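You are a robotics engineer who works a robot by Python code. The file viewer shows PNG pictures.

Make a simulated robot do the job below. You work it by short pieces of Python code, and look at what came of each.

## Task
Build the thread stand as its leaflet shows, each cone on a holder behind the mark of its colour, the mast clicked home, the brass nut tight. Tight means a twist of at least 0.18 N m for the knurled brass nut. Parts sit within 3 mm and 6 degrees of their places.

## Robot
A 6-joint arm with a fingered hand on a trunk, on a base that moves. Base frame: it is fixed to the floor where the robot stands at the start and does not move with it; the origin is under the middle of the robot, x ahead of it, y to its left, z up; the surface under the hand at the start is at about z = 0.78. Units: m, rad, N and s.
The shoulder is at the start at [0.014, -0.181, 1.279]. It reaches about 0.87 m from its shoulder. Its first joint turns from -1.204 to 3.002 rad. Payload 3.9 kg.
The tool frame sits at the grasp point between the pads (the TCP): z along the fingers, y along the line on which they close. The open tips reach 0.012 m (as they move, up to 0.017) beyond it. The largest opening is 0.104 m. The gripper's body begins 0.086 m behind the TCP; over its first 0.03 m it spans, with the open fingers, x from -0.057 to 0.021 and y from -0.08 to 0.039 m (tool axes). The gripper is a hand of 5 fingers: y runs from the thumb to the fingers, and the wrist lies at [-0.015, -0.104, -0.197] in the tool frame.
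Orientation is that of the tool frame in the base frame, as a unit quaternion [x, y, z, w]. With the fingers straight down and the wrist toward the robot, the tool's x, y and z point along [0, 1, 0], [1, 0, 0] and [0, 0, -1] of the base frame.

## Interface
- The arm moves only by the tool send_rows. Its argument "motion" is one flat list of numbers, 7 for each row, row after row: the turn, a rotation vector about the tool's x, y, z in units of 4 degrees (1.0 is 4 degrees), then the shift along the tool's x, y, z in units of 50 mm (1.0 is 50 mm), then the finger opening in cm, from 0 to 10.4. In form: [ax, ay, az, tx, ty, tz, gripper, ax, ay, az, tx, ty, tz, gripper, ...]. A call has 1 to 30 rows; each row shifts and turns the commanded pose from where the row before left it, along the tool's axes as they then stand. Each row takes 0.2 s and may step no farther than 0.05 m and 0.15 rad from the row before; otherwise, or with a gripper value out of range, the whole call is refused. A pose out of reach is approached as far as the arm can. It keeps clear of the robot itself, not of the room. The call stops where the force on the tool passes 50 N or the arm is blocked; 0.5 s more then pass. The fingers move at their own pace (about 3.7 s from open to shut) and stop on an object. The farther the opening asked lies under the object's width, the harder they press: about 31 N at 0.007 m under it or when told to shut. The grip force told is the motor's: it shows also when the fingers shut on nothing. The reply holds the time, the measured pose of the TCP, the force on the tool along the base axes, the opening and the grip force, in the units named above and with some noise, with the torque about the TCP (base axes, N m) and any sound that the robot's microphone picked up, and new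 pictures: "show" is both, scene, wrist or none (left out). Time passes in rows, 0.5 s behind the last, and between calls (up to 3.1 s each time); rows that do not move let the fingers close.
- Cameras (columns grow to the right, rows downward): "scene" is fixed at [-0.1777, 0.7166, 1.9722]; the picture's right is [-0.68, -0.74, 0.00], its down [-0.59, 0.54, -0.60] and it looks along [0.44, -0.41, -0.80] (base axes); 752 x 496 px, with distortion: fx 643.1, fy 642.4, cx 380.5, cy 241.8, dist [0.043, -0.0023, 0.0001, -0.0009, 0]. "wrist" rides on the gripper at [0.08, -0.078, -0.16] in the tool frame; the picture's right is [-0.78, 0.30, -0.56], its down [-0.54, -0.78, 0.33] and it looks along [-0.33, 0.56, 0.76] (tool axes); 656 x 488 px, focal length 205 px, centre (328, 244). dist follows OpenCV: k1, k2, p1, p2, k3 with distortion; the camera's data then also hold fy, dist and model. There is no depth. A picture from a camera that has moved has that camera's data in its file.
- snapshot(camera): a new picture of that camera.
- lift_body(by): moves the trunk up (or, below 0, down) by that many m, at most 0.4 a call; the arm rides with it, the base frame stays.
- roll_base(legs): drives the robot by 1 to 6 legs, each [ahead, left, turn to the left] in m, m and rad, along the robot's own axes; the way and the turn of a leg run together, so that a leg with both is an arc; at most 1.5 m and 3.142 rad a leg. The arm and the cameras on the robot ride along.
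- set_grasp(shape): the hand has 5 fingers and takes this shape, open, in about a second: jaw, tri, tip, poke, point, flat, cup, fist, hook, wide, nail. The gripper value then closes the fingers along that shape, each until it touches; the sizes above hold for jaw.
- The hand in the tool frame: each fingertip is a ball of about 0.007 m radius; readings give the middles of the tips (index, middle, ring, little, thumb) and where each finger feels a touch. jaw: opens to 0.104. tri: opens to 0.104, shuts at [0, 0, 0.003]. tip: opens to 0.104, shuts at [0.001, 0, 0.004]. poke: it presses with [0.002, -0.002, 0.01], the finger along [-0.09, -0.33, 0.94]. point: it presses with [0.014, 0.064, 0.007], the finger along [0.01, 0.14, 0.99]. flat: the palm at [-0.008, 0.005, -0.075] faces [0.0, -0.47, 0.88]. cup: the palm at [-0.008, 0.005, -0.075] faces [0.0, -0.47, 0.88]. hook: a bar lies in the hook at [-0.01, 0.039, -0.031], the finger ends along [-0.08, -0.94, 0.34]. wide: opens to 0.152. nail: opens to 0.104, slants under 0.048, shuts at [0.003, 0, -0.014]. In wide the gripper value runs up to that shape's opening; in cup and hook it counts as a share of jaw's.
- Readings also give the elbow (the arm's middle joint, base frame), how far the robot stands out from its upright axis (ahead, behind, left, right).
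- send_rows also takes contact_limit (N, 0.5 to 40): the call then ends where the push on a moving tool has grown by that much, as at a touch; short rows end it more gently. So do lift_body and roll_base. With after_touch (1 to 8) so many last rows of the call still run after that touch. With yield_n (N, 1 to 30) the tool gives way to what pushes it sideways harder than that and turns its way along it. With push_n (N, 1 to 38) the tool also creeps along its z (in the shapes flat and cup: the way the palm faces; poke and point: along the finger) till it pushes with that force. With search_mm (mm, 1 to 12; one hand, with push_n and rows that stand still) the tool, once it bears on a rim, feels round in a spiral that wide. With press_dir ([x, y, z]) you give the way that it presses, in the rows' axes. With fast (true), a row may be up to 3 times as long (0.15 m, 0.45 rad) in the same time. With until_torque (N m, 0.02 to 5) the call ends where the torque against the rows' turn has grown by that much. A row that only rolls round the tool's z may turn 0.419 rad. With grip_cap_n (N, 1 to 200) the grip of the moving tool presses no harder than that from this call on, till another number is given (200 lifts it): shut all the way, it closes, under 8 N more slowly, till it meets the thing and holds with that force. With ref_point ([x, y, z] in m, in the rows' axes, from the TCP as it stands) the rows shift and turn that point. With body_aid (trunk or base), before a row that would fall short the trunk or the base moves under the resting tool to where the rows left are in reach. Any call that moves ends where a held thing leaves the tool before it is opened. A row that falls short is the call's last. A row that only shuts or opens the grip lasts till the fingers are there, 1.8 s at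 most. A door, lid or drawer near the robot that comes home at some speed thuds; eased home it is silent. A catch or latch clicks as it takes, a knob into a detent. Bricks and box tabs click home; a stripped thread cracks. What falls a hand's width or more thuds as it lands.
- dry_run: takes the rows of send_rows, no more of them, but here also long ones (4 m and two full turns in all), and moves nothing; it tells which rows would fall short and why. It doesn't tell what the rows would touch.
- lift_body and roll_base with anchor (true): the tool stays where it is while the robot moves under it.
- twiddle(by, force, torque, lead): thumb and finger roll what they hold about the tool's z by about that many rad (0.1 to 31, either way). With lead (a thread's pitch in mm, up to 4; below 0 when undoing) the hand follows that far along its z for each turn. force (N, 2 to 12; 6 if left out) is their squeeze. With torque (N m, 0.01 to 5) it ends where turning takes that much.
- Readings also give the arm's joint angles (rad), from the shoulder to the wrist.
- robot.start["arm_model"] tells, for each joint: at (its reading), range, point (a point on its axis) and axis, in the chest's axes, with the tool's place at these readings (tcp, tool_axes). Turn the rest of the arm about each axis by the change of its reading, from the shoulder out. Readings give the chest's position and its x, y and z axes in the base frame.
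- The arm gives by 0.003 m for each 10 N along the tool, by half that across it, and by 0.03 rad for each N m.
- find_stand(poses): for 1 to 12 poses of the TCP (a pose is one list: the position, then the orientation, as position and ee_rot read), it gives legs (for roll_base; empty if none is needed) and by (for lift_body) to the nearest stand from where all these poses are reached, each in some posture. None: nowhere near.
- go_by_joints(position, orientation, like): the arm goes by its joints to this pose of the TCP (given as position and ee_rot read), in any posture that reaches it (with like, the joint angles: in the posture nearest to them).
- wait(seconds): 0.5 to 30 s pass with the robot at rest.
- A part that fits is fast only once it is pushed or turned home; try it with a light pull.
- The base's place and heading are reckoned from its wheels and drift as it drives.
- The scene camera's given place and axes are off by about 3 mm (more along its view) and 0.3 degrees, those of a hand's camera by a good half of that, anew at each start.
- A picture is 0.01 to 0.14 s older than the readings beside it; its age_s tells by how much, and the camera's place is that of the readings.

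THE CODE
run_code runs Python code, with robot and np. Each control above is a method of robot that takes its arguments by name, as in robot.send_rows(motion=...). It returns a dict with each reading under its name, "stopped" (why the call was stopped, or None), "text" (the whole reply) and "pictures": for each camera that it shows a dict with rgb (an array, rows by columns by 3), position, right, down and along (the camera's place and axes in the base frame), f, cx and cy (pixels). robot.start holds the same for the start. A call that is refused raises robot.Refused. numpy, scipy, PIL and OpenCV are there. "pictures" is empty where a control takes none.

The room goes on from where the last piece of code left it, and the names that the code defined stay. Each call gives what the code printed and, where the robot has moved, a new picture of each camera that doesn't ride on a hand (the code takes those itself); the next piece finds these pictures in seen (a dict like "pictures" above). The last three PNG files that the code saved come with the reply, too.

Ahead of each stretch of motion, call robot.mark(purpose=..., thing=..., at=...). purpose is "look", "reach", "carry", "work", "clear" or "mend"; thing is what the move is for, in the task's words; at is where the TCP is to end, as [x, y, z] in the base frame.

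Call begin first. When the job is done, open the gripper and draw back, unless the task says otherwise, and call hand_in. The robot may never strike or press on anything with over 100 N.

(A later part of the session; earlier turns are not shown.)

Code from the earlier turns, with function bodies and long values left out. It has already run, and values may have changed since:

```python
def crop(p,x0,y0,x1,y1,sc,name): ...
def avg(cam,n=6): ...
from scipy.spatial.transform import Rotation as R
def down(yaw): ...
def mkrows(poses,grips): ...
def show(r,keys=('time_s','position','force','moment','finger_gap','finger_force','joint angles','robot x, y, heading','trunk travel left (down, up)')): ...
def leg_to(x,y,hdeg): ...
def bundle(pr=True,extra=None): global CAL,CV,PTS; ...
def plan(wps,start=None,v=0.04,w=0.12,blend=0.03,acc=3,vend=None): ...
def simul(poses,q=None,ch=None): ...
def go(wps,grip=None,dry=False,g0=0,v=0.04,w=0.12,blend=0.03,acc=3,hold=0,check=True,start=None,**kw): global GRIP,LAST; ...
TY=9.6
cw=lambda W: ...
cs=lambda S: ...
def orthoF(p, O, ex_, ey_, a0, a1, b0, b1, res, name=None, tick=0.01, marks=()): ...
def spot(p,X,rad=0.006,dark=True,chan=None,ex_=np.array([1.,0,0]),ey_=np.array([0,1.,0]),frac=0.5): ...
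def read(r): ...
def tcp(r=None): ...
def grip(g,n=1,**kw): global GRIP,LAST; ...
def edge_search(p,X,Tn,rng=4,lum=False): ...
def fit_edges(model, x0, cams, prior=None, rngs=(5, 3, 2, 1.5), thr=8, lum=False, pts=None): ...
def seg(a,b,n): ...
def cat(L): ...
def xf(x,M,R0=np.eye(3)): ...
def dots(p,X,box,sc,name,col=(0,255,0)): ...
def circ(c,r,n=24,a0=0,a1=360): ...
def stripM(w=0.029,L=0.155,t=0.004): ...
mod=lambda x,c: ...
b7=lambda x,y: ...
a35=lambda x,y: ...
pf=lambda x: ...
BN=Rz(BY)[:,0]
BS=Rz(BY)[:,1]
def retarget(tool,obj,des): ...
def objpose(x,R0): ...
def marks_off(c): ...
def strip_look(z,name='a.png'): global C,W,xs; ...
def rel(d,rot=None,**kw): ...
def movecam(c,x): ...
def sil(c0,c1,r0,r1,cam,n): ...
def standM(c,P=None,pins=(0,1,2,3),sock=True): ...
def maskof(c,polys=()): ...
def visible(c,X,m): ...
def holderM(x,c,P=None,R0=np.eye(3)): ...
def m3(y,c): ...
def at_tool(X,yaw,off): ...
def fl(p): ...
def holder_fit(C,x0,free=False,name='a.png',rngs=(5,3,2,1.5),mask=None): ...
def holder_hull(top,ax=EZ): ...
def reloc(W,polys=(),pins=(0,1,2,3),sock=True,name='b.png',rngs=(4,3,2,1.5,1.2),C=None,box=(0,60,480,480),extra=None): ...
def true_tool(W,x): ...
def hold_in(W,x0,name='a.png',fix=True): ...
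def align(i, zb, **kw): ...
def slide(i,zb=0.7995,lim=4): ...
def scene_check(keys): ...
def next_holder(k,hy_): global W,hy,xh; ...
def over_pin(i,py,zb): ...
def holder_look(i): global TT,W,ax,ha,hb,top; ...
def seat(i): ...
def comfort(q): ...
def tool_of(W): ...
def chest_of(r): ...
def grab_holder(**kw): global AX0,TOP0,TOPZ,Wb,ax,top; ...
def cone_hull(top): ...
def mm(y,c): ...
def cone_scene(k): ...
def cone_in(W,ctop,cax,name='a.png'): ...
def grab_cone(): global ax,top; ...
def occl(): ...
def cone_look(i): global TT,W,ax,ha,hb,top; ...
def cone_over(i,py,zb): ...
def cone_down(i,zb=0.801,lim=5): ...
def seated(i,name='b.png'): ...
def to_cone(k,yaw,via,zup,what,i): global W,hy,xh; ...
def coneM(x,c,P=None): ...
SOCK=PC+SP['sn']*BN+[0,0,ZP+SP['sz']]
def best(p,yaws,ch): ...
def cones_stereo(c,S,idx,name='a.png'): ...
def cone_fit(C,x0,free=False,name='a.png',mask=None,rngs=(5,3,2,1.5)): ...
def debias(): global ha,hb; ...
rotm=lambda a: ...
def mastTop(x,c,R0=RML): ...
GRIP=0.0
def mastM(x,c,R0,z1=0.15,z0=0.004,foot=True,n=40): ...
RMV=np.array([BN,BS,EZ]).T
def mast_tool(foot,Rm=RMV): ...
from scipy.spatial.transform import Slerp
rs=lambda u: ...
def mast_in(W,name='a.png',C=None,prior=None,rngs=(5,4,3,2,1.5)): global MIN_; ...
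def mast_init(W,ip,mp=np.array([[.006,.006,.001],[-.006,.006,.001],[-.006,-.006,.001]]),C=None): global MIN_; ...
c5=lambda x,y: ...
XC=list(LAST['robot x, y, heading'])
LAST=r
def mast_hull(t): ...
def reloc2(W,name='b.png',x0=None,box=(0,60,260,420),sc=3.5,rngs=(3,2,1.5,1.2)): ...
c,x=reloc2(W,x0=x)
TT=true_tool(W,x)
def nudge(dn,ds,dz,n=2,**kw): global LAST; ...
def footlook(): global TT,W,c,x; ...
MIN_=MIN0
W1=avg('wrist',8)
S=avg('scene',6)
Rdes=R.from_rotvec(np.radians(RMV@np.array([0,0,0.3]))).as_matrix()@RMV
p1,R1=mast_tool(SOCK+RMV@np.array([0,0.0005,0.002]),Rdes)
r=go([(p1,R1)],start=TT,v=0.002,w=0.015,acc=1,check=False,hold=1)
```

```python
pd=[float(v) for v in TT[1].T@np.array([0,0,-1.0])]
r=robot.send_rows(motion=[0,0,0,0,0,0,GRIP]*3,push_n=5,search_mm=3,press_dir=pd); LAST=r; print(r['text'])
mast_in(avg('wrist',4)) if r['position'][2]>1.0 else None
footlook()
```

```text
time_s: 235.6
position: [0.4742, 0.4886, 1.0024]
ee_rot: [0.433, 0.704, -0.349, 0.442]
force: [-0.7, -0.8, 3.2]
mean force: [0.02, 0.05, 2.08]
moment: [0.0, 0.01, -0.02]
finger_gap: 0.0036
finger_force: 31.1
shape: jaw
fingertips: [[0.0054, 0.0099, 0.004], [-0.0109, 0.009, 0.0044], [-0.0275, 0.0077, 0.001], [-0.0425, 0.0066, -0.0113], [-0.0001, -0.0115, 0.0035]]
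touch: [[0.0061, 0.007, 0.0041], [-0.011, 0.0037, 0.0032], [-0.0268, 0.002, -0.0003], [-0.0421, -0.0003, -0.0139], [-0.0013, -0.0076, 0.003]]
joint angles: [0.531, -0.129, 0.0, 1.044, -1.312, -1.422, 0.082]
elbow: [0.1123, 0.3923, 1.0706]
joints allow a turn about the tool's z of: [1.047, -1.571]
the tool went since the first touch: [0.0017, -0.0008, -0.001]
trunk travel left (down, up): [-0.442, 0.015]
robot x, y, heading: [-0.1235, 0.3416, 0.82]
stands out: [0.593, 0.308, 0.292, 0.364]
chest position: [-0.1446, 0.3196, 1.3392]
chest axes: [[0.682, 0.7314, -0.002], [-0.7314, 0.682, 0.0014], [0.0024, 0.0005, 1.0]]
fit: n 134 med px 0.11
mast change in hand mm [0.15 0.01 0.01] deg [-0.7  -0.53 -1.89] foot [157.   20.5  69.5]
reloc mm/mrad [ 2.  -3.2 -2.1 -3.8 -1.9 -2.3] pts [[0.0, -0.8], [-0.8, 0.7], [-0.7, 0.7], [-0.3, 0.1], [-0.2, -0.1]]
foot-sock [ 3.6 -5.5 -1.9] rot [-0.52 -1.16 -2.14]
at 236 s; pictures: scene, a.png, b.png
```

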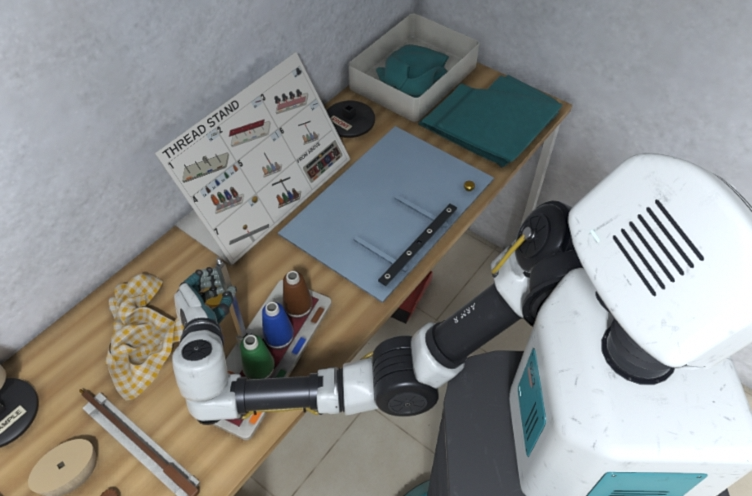

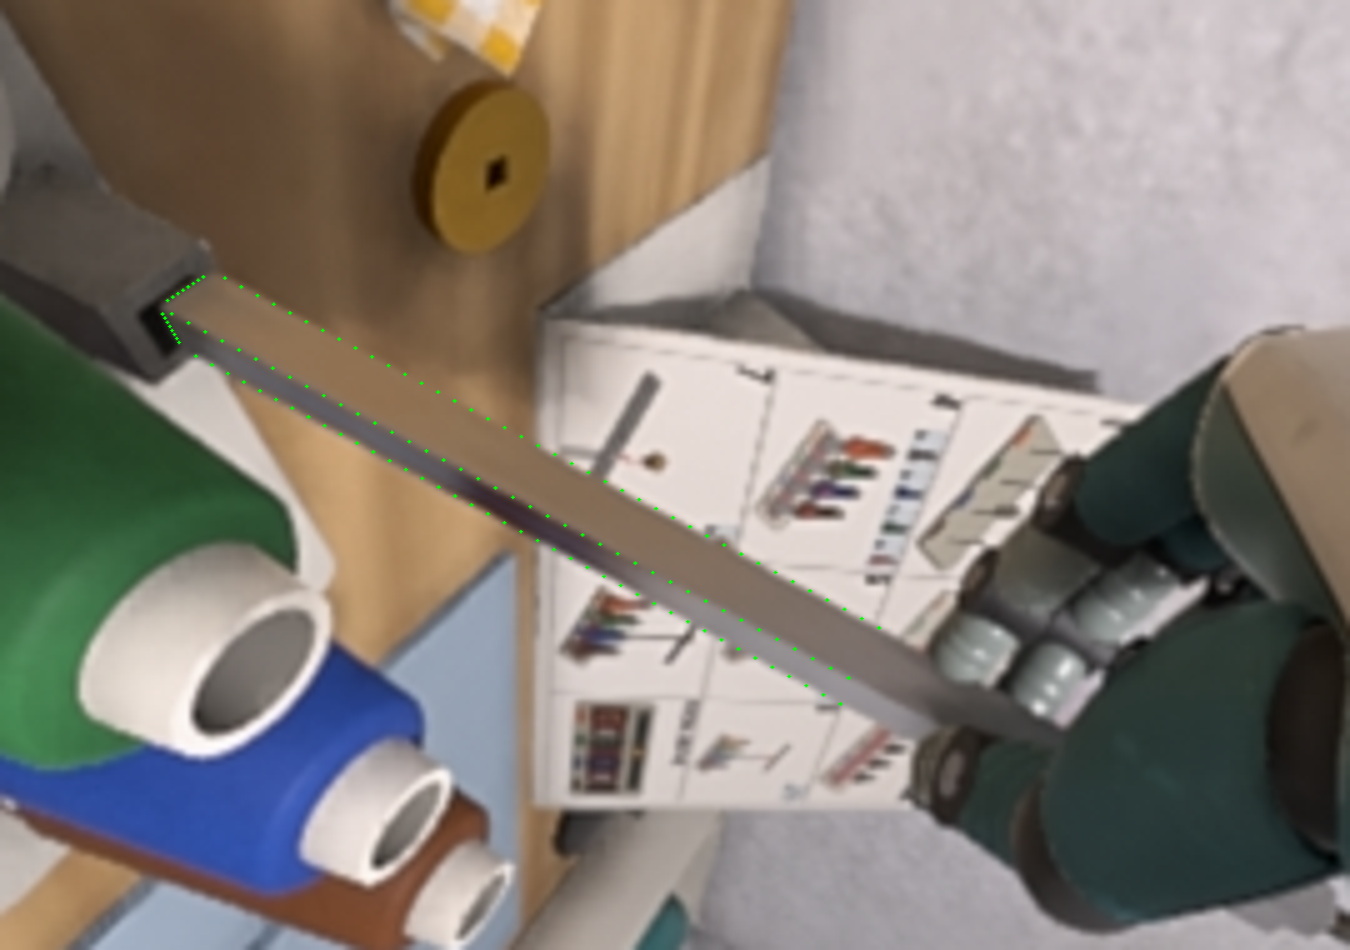

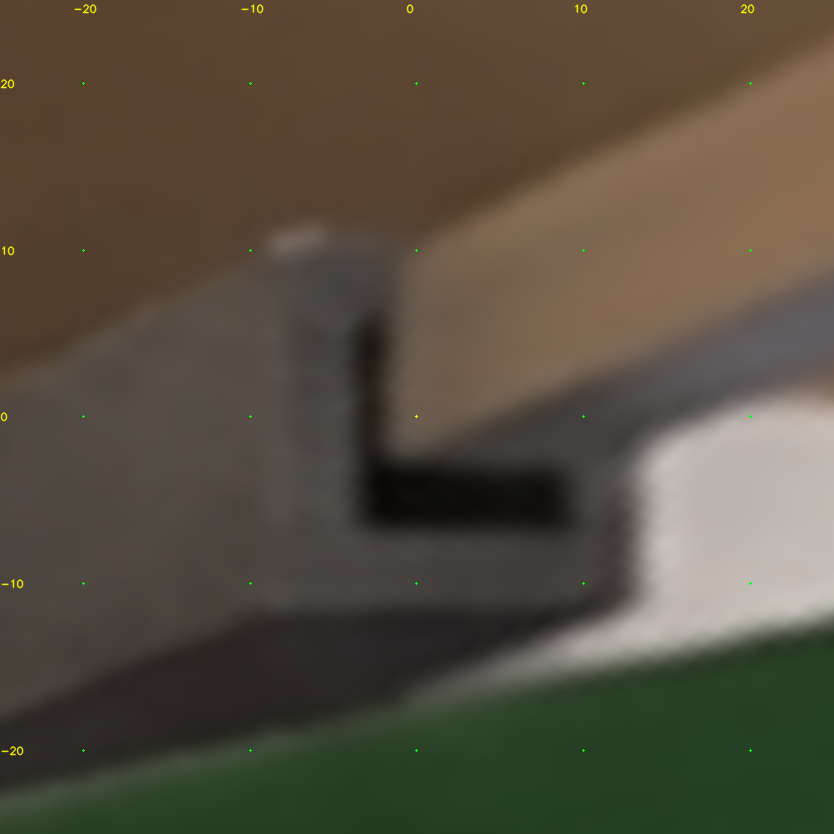

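```python
foot=TT[0]+TT[1]@MIN_[0]
Rlean=R.from_rotvec(np.radians(RMV@np.array([-4.0,-4.0,0]))).as_matrix()@RMV
print('axis',RMV.T@Rlean[:,2])
a=mast_tool(foot+RMV@np.array([0,-0.0005,0.0003]),Rlean); b=mast_tool(foot+RMV@np.array([-0.007,0.0055,0.0003]),Rlean)
poses=plan([a],start=TT,v=0.004,w=0.03,acc=1); poses+=plan([b],start=a,v=0.001,acc=0)[1:]
rows=mkrows(poses,[GRIP]*(len(poses)-1))+[0,0,0,0,0,0,GRIP]*3
simul(poses); t=robot.dry_run(motion=rows)['text']; print(t[:200])
if 'would fall short: row' not in t:
    pd=[float(v) for v in -MIN_[1][:,2]]
    r=robot.send_rows(motion=rows,push_n=2,press_dir=pd); LAST=r; show(r); print(r['fingertips'])
    W=avg('wrist',8); crop(W,130,140,400,330,5,'a.png'); crop(W,135,170,205,230,12,'b.png')
```

```text
axis [-0.0697  0.0697  0.9951]
rows 15 err 0.0001 min [ 0.47 -0.16  0.    1.04 -1.44 -1.42  0.08] max [ 0.53 -0.12  0.    1.06 -1.31 -1.38  0.13] dq 0.03 end [ 0.47 -0.16  0.    1.06 -1.44 -1.39  0.13]
every row is in reach
fingertips at the last pose, as now bent (base frame): [[0.464, 0.498, 0.993], [0.466, 0.495, 1.008], [0.466, 0.491, 1.025], [0.463, 0.498, 1.043], [0.446, 0.489, 1.0]]
stopped: None {'time_s': 239.4, 'position': [0.4538, 0.4955, 0.9991], 'force': [0.8, 0.3, -0.8], 'moment': [-0.01, -0.03, 0.03], 'finger_gap': 0.0036, 'finger_force': 30.8, 'joint angles': [0.469, -0.175, 0.0, 1.066, -1.436, -1.393, 0.122], 'robot x, y, heading': [-0.1235, 0.3416, 0.82], 'trunk travel left (down, up)': [-0.442, 0.015]}
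  extra: {'mean force': [-0.25, 0.04, -0.35], 'touch': [[0.0058, 0.0072, 0.0037], [-0.01, 0.0035, 0.0027], [-0.0273, 0.0007, -0.0004], None, [-0.0016, -0.0066, 0.0025]], "joints allow a turn about the tool's z of": [1.047, -1.745]}
[[0.0054, 0.0099, 0.004], [-0.0109, 0.009, 0.0044], [-0.0287, 0.0052, -0.0003], [-0.0434, 0.0053, -0.0139], [0.0, -0.011, 0.0027]]
at 239 s; pictures: scene, a.png, b.png
```

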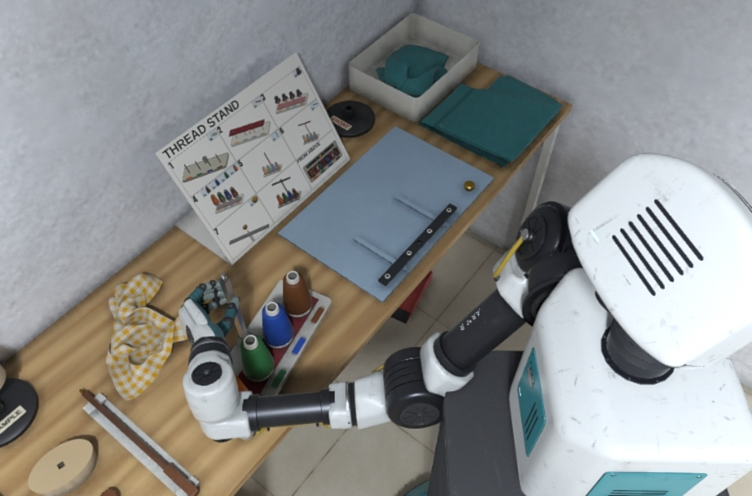

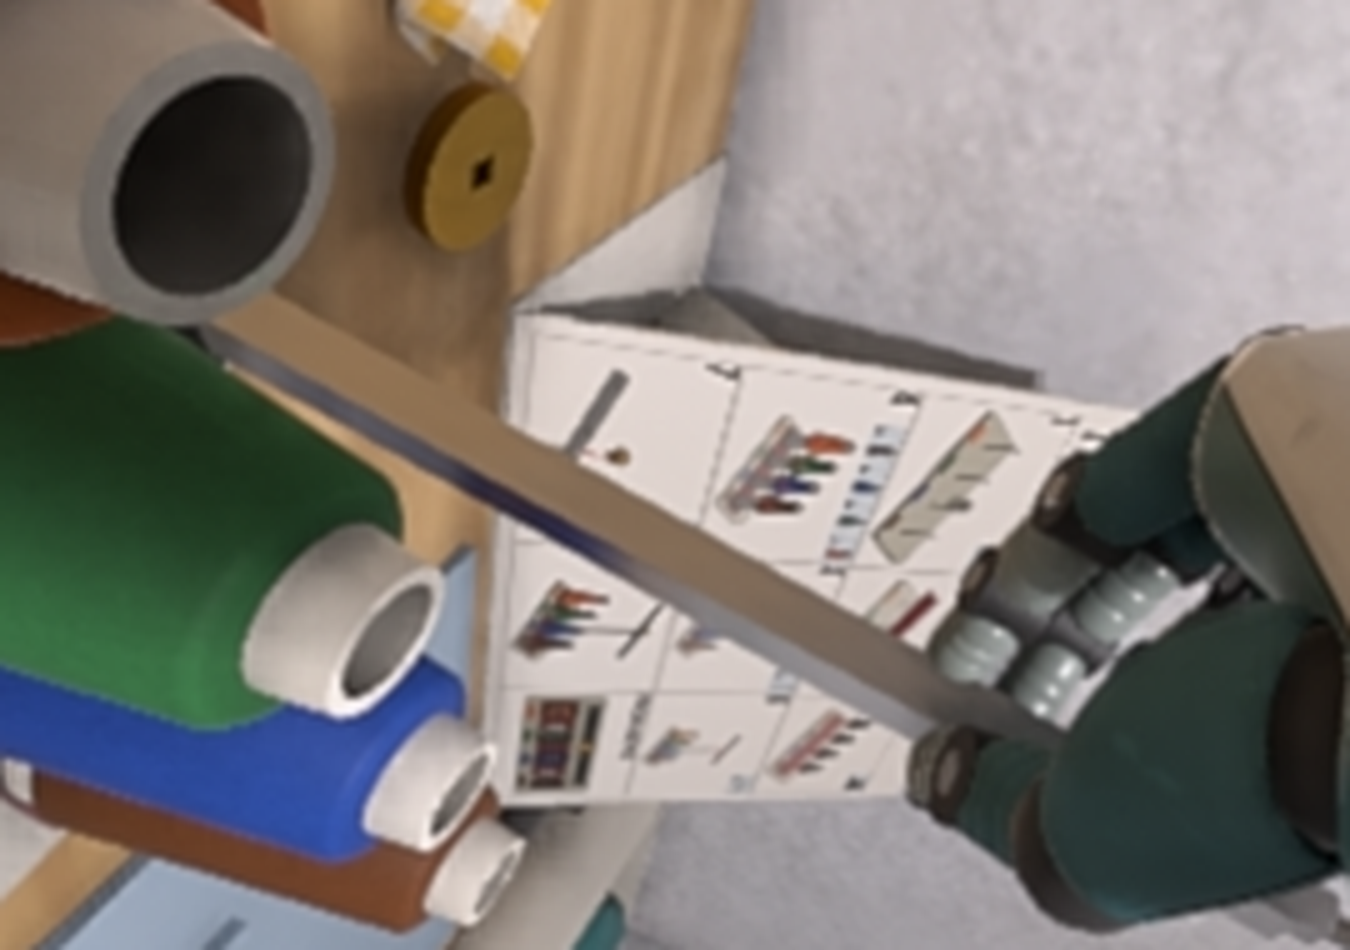

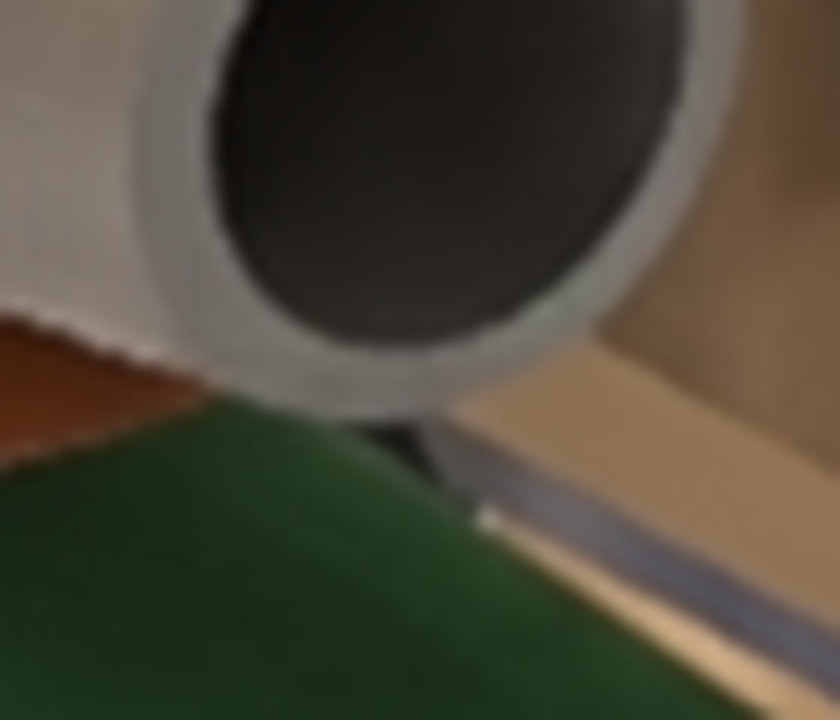

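```python
x=np.array([2.5,-1,-1,-3.1,0,-3.7])/1000
c,x=reloc2(W,x0=x,box=(0,60,330,420),sc=3); TT=true_tool(W,x)
foot=TT[0]+TT[1]@MIN_[0]; Rm_=TT[1]@MIN_[1]
print('foot-sock',(RMV.T@(foot-SOCK)*1000).round(1),'rot',np.degrees(RMV.T@R.from_matrix(Rm_@RMV.T).as_rotvec()).round(2))
h=0.00635; Q=[SOCK+RMV@np.array([a*h,b*h,0]) for a,b in ((1,1),(-1,1),(-1,-1),(1,-1),(1,1))]
P=np.vstack([np.linspace(Q[i],Q[i+1],8) for i in range(4)])
dots(c,P,(135,170,205,230),12,'a.png')
S=avg('scene',6); dots(cs(S),P,(195,265,285,365),10,'c.png')
```

```text
reloc mm/mrad [ 3.5 -1.1 -0.2 -2.  -0.6 -3.7] pts [[0.2, 0.4], [-0.4, 0.5], [-0.3, 0.2], [-0.0, -0.1], [-0.0, -0.2]]
foot-sock [-4.   2.1 -3.1] rot [-3.78 -3.73 -0.1 ]
at 239 s; pictures: b.png, a.png, c.png
```

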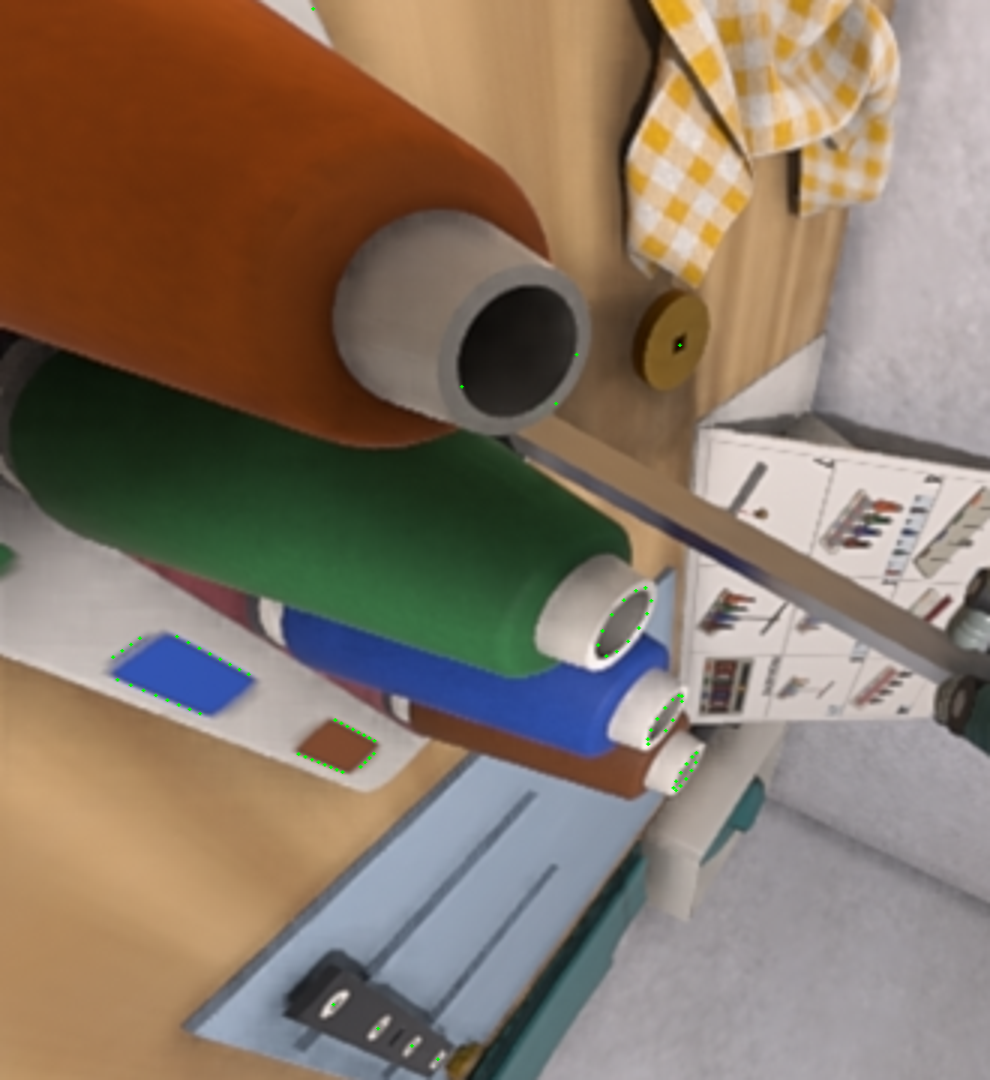

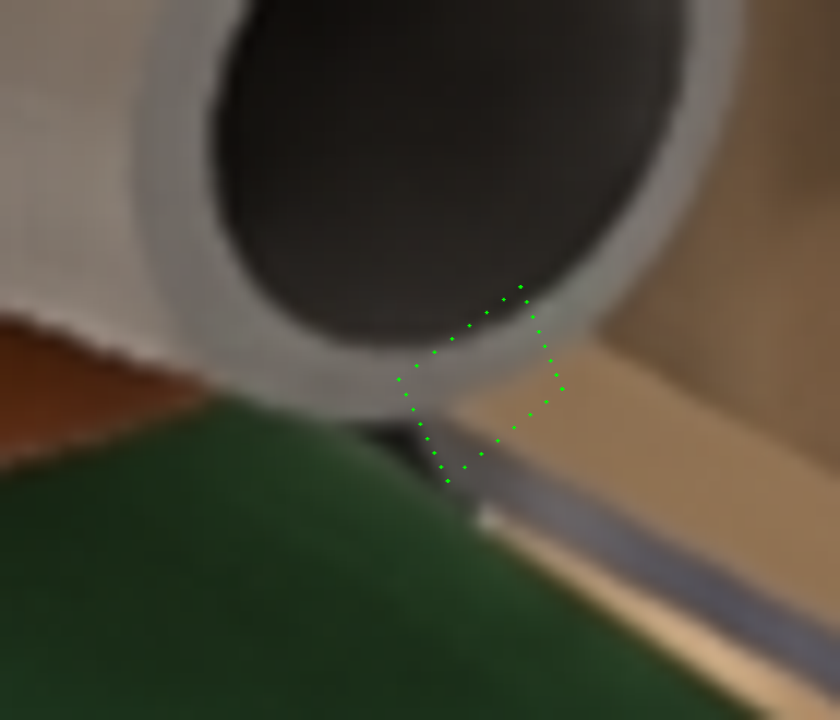

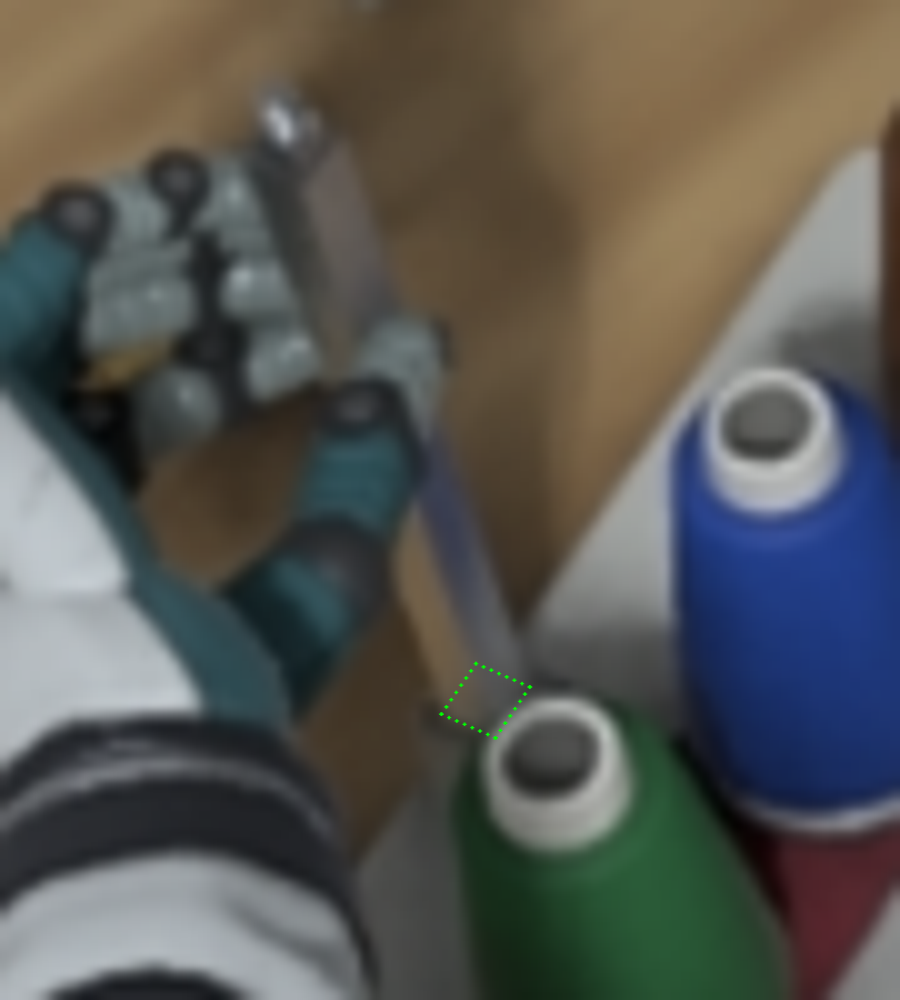

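```python
Rup=R.from_rotvec(np.radians(RMV@np.array([0.3,0.5,0]))).as_matrix()@RMV
a=mast_tool(SOCK+RMV@np.array([-0.002,0.001,-0.0035]),Rup)
print('hand offset from axis',RMV.T@(a[0]-mast_tool(SOCK)[0])*1000)
poses=plan([a],start=TT,v=0.002,w=0.012,acc=1)
rows=mkrows(poses,[GRIP]*(len(poses)-1))+[0,0,0,0,0,0,GRIP]*4
pd=[float(v) for v in -MIN_[1][:,2]]
r=robot.send_rows(motion=rows,push_n=3,press_dir=pd); LAST=r; show(r); print(r['fingertips'])
def look3():
    global W,c,x,TT,foot,Rm_
    W=avg('wrist',6); c,x=reloc2(W,x0=x,box=(0,60,400,420),sc=3); TT=true_tool(W,x)
    foot=TT[0]+TT[1]@MIN_[0]; Rm_=TT[1]@MIN_[1]
    print('foot-sock',(RMV.T@(foot-SOCK)*1000).round(1),'rot',np.degrees(RMV.T@R.from_matrix(Rm_@RMV.T).as_rotvec()).round(2),'cam',c['position'])
look3()
```

```text
hand offset from axis [-0.4917  0.095  -3.4869]
stopped: None {'time_s': 242.7, 'position': [0.4735, 0.489, 0.9819], 'force': [0.6, -0.5, -0.5], 'moment': [-0.02, 0.03, -0.02], 'finger_gap': 0.0036, 'finger_force': 31.1, 'joint angles': [0.501, -0.129, 0.0, 1.04, -1.295, -1.377, 0.084], 'robot x, y, heading': [-0.1235, 0.3416, 0.82], 'trunk travel left (down, up)': [-0.442, 0.015]}
  extra: {'mean force': [-0.24, -0.21, -0.66], 'touch': [[0.0055, 0.0062, 0.0037], [-0.0101, 0.004, 0.0032], [-0.0282, 0.002, 0.0003], [-0.0419, 0.0003, -0.0131], [-0.001, -0.007, 0.0028]], "joints allow a turn about the tool's z of": [1.047, -1.571]}
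[[0.0054, 0.0099, 0.004], [-0.0109, 0.009, 0.0044], [-0.0281, 0.0079, -0.0006], [-0.0434, 0.0053, -0.0139], [0.0, -0.011, 0.0027]]
reloc mm/mrad [ 2.5 -0.7 -0.  -3.4 -0.7 -2. ] pts [[0.2, 0.8], [-0.3, 0.4], [-0.4, 0.2], [-0.1, -0.2], [-0.1, -0.2]]
foot-sock [ -0.2   1.3 -21.2] rot [0.17 0.3  0.36] cam [0.3291 0.619  0.9772]
at 243 s; pictures: scene, b.png
```

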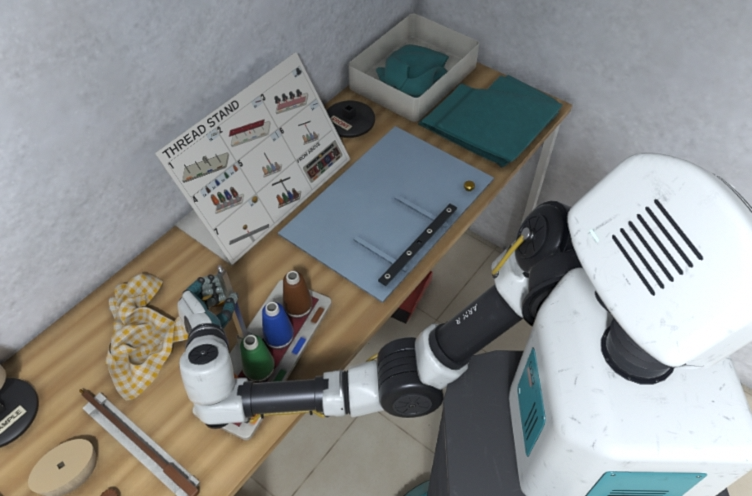

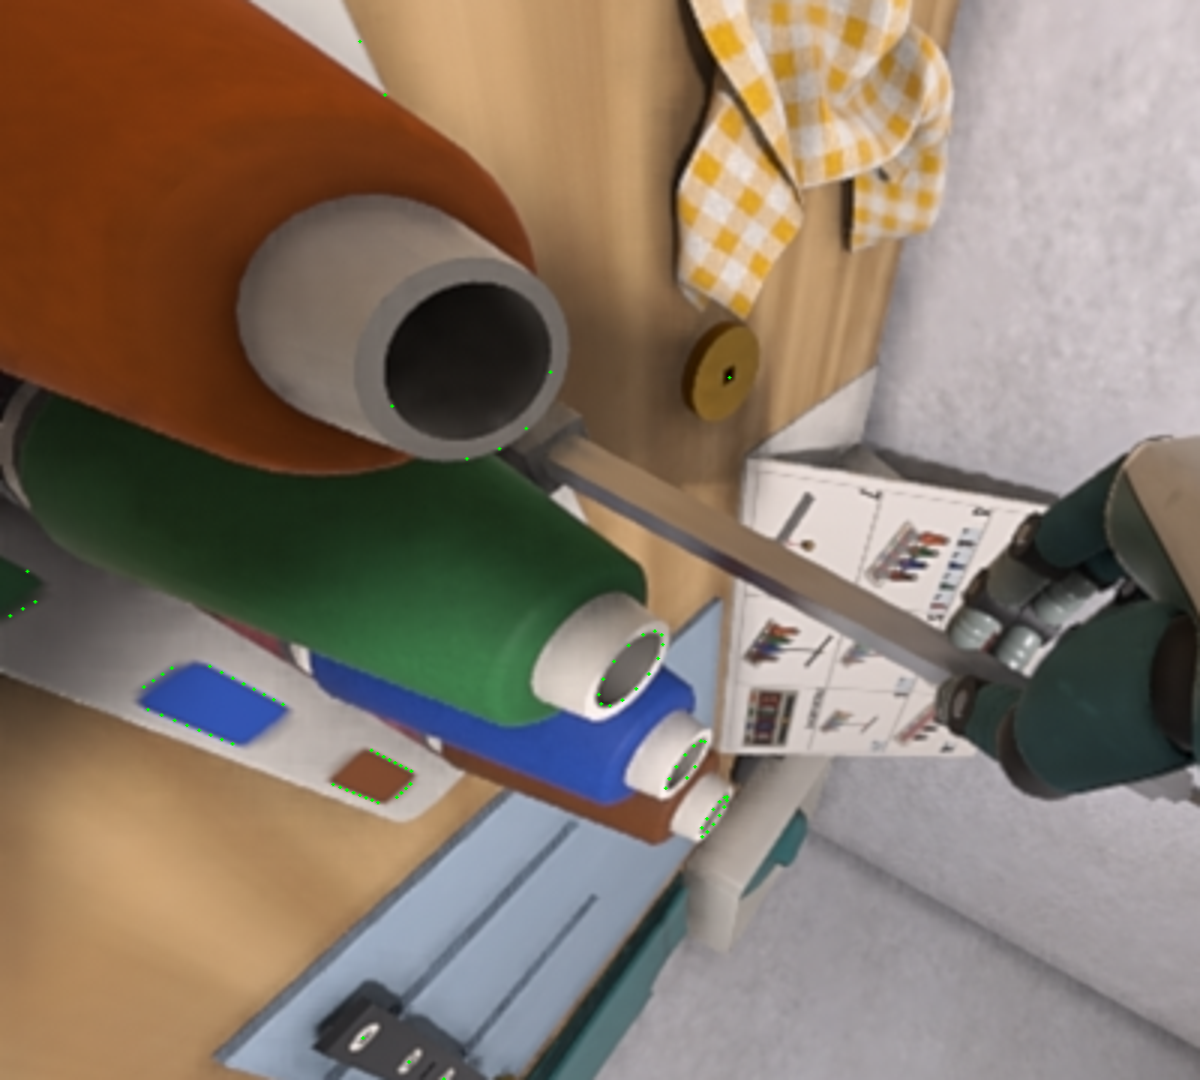

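```python
r=nudge(0,-0.5,-19,n=12,contact_limit=22); print(r['text'])
look3()
```

```text
stopped: None {'time_s': 245.3, 'position': [0.4732, 0.489, 0.966], 'force': [-1.1, -0.3, 6.6], 'moment': [-0.05, -0.1, -0.04], 'finger_gap': 0.0035, 'finger_force': 30.2, 'joint angles': [0.497, -0.126, 0.0, 0.99, -1.307, -1.36, 0.14], 'robot x, y, heading': [-0.1235, 0.3416, 0.82], 'trunk travel left (down, up)': [-0.442, 0.015]}
  extra: {'touch': [[0.0056, 0.006, 0.0032], [-0.0113, 0.0047, 0.0029], [-0.0272, 0.0019, -0.0001], None, [-0.0024, -0.0068, 0.0038]], "joints allow a turn about the tool's z of": [0.873, -1.571], 'heard': 'snap'}
time_s: 245.3
position: [0.4732, 0.489, 0.966]
ee_rot: [0.417, 0.717, -0.342, 0.441]
force: [-1.1, -0.3, 6.6]
moment: [-0.05, -0.1, -0.04]
finger_gap: 0.0035
finger_force: 30.2
shape: jaw
fingertips: [[0.0054, 0.0099, 0.004], [-0.0109, 0.009, 0.0044], [-0.0281, 0.0079, -0.0006], [-0.0435, 0.0066, -0.0139], [-0.0008, -0.0111, 0.003]]
touch: [[0.0056, 0.006, 0.0032], [-0.0113, 0.0047, 0.0029], [-0.0272, 0.0019, -0.0001], -, [-0.0024, -0.0068, 0.0038]]
joint angles: [0.497, -0.126, 0.0, 0.99, -1.307, -1.36, 0.14]
elbow: [0.1047, 0.3869, 1.0633]
joints allow a turn about the tool's z of: [0.873, -1.571]
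trunk travel left (down, up): [-0.442, 0.015]
robot x, y, heading: [-0.1235, 0.3416, 0.82]
stands out: [0.591, 0.308, 0.292, 0.362]
chest position: [-0.1465, 0.3188, 1.3385]
chest axes: [[0.6819, 0.7314, -0.0016], [-0.7314, 0.6819, 0.0012], [0.002, 0.0004, 1.0]]
heard: snap
reloc mm/mrad [ 1.8  0.4  0.3 -2.5 -1.2 -4.4] pts [[0.4, 0.8], [-0.4, 0.3], [-0.4, 0.3], [-0.3, 0.3], [-0.4, 0.0]]
foot-sock [ -0.2   1.2 -36.3] rot [0.07 0.01 0.32] cam [0.3283 0.619  0.9613]
at 245 s; pictures: scene, b.png
```

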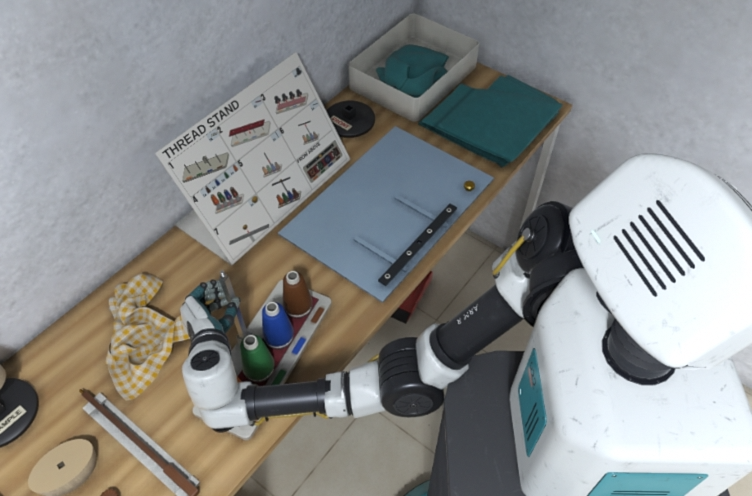

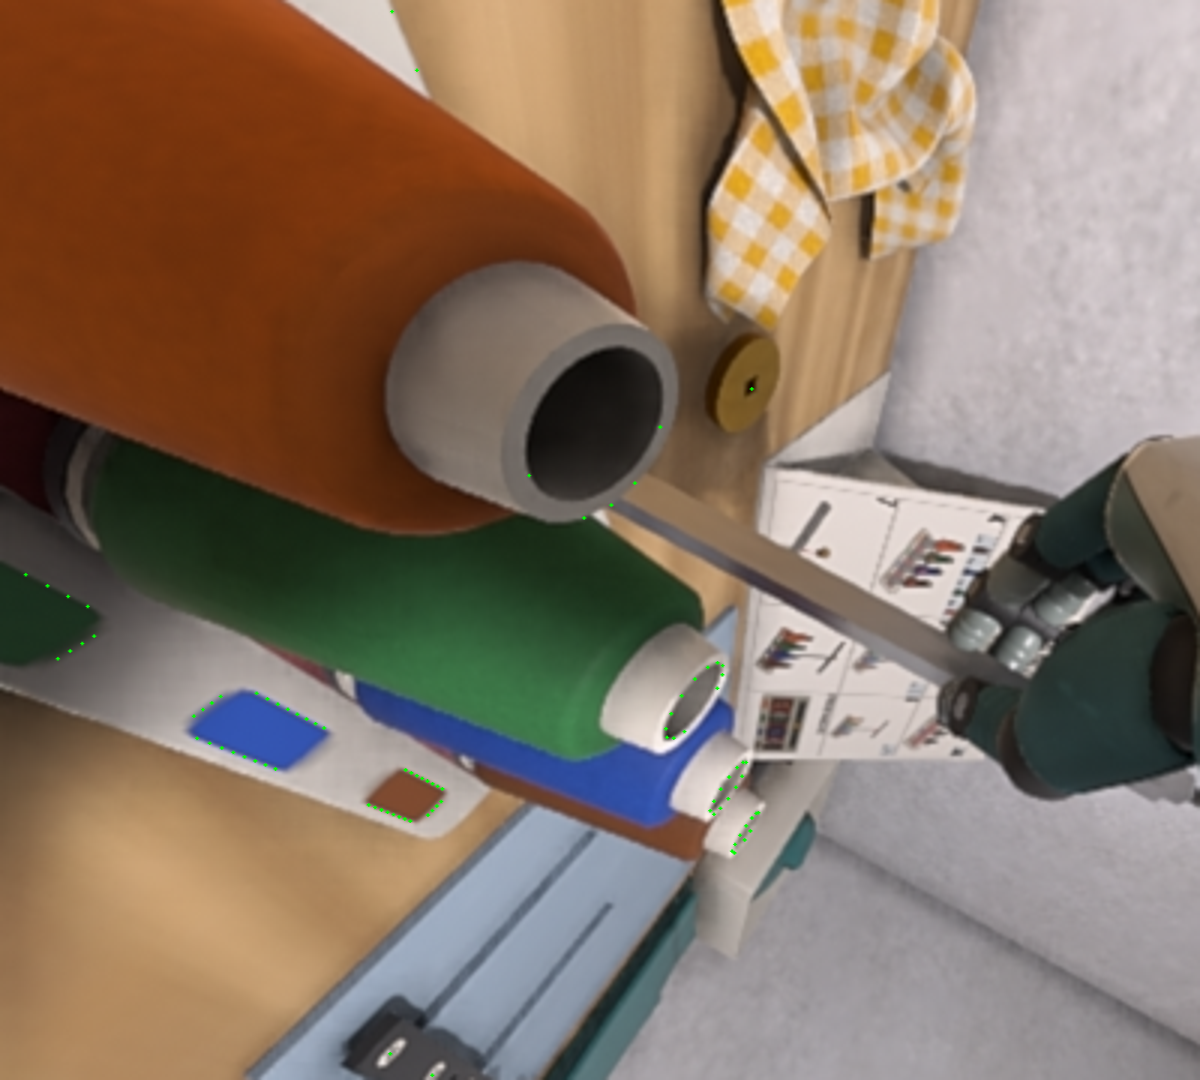

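```python
d=TT[1].T@np.array([0,0,0.0075])/4/0.05
r=robot.send_rows(motion=[0,0,0,*map(float,d),GRIP]*4+[0,0,0,0,0,0,GRIP]*3); LAST=r; show(r)
look3()
```

```text
stopped: None {'time_s': 246.7, 'position': [0.4742, 0.4902, 0.9691], 'force': [-2.4, -0.9, -6.1], 'moment': [0.02, -0.09, -0.04], 'finger_gap': 0.004, 'finger_force': 31.1, 'joint angles': [0.497, -0.127, 0.0, 1.002, -1.3, -1.365, 0.124], 'robot x, y, heading': [-0.1235, 0.3415, 0.82], 'trunk travel left (down, up)': [-0.442, 0.015]}
  extra: {'mean force': [-2.38, -0.94, -5.27], 'touch': [[0.0067, 0.0054, 0.0039], [-0.0099, 0.004, 0.0033], [-0.0269, 0.0004, 0.0003], None, [0.0, -0.0069, 0.003]], "joints allow a turn about the tool's z of": [0.873, -1.571]}
reloc mm/mrad [ 2.6  0.8 -0.3 -2.  -1.8 -2.9] pts [[0.2, 1.0], [-0.7, 0.4], [-0.3, 0.1], [-0.3, 0.1], [-0.2, -0.3]]
foot-sock [ -1.    1.7 -34.7] rot [0.26 0.39 0.33] cam [0.3286 0.6191 0.9641]
at 247 s; pictures: scene, b.png
```

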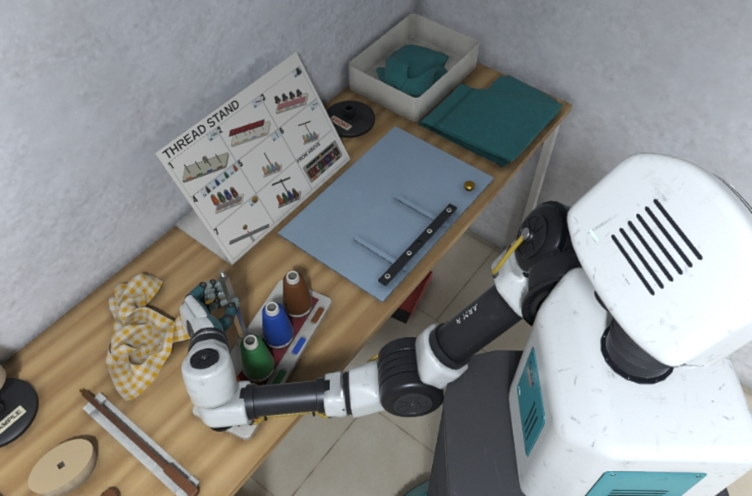

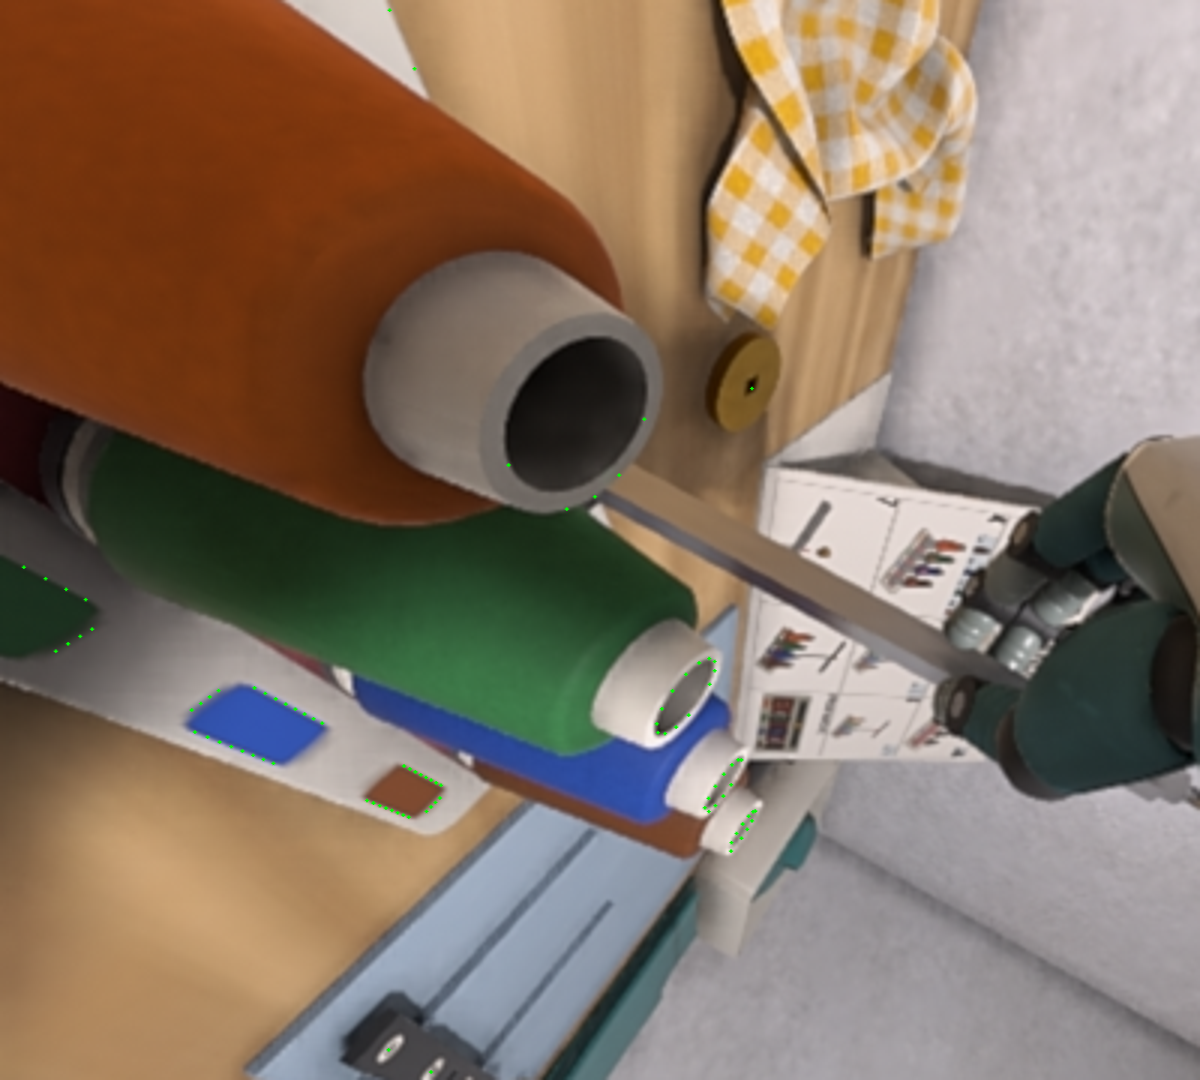

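```python
p0,R0=tcp()
w1=(p0-R0[:,2]*0.04+[0,0,0.025],R0)
Rd=down(TY); sl=Slerp([0,1],R.from_matrix([R0,Rd]))
w2=(np.array([0.44,0.52,1.12]),sl(0.35).as_matrix())
w3=(np.array([0.42,0.38,1.10]),sl(0.8).as_matrix())
w4=(np.array([0.412,0.262,0.95]),Rd)
go([w1,w2,w3,w4],dry=True,blend=0.05)
print(CAL['st'], XC)
print(leg_to(-0.12,0.125,47))
```

```text
rows 18 err 0.0643 min [-0.58 -0.21  0.    1.   -1.32 -1.99 -0.1 ] max [ 0.63  1.05  0.    2.32  0.29 -1.17  1.29] dq 0.37 end [-0.58  1.    0.    2.22  0.28 -1.17  1.29]
would fall short: row 15, 16, 17, 18 (row 15: the arm can't take that pose from this posture; short by 0.025 m and 0.035 rad; no clear posture reaches the last pose from here; it does with the base -0.071 m ahead and 0.071 to the left; it does with the tool turned by [-0.157, -0.209, 0.0] rad about the base axes; with body_aid the robot looks for a place from which the rows are in reach)
fingertips at the last pose, as now bent (base frame): [[0.421, 0.267, 0.949], [0.422, 0.25, 0.95], [0.424, 0.233, 0.953], [0.425, 0.219, 0.966], [0.402, 0.258, 0.95]]
{0: array([ 0.0021, -0.0042,  0.0016]), 2: array([0., 0., 0.]), 3: array([0.001, 0.001, 0.   ]), 4: array([0.001, 0.002, 0.   ])} [-0.1174, 0.1229, 0.815]
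[-0.15592819243888767, -0.15023614467096283, 0.00030474843733496737]
at 247 s; pictures: scene
```

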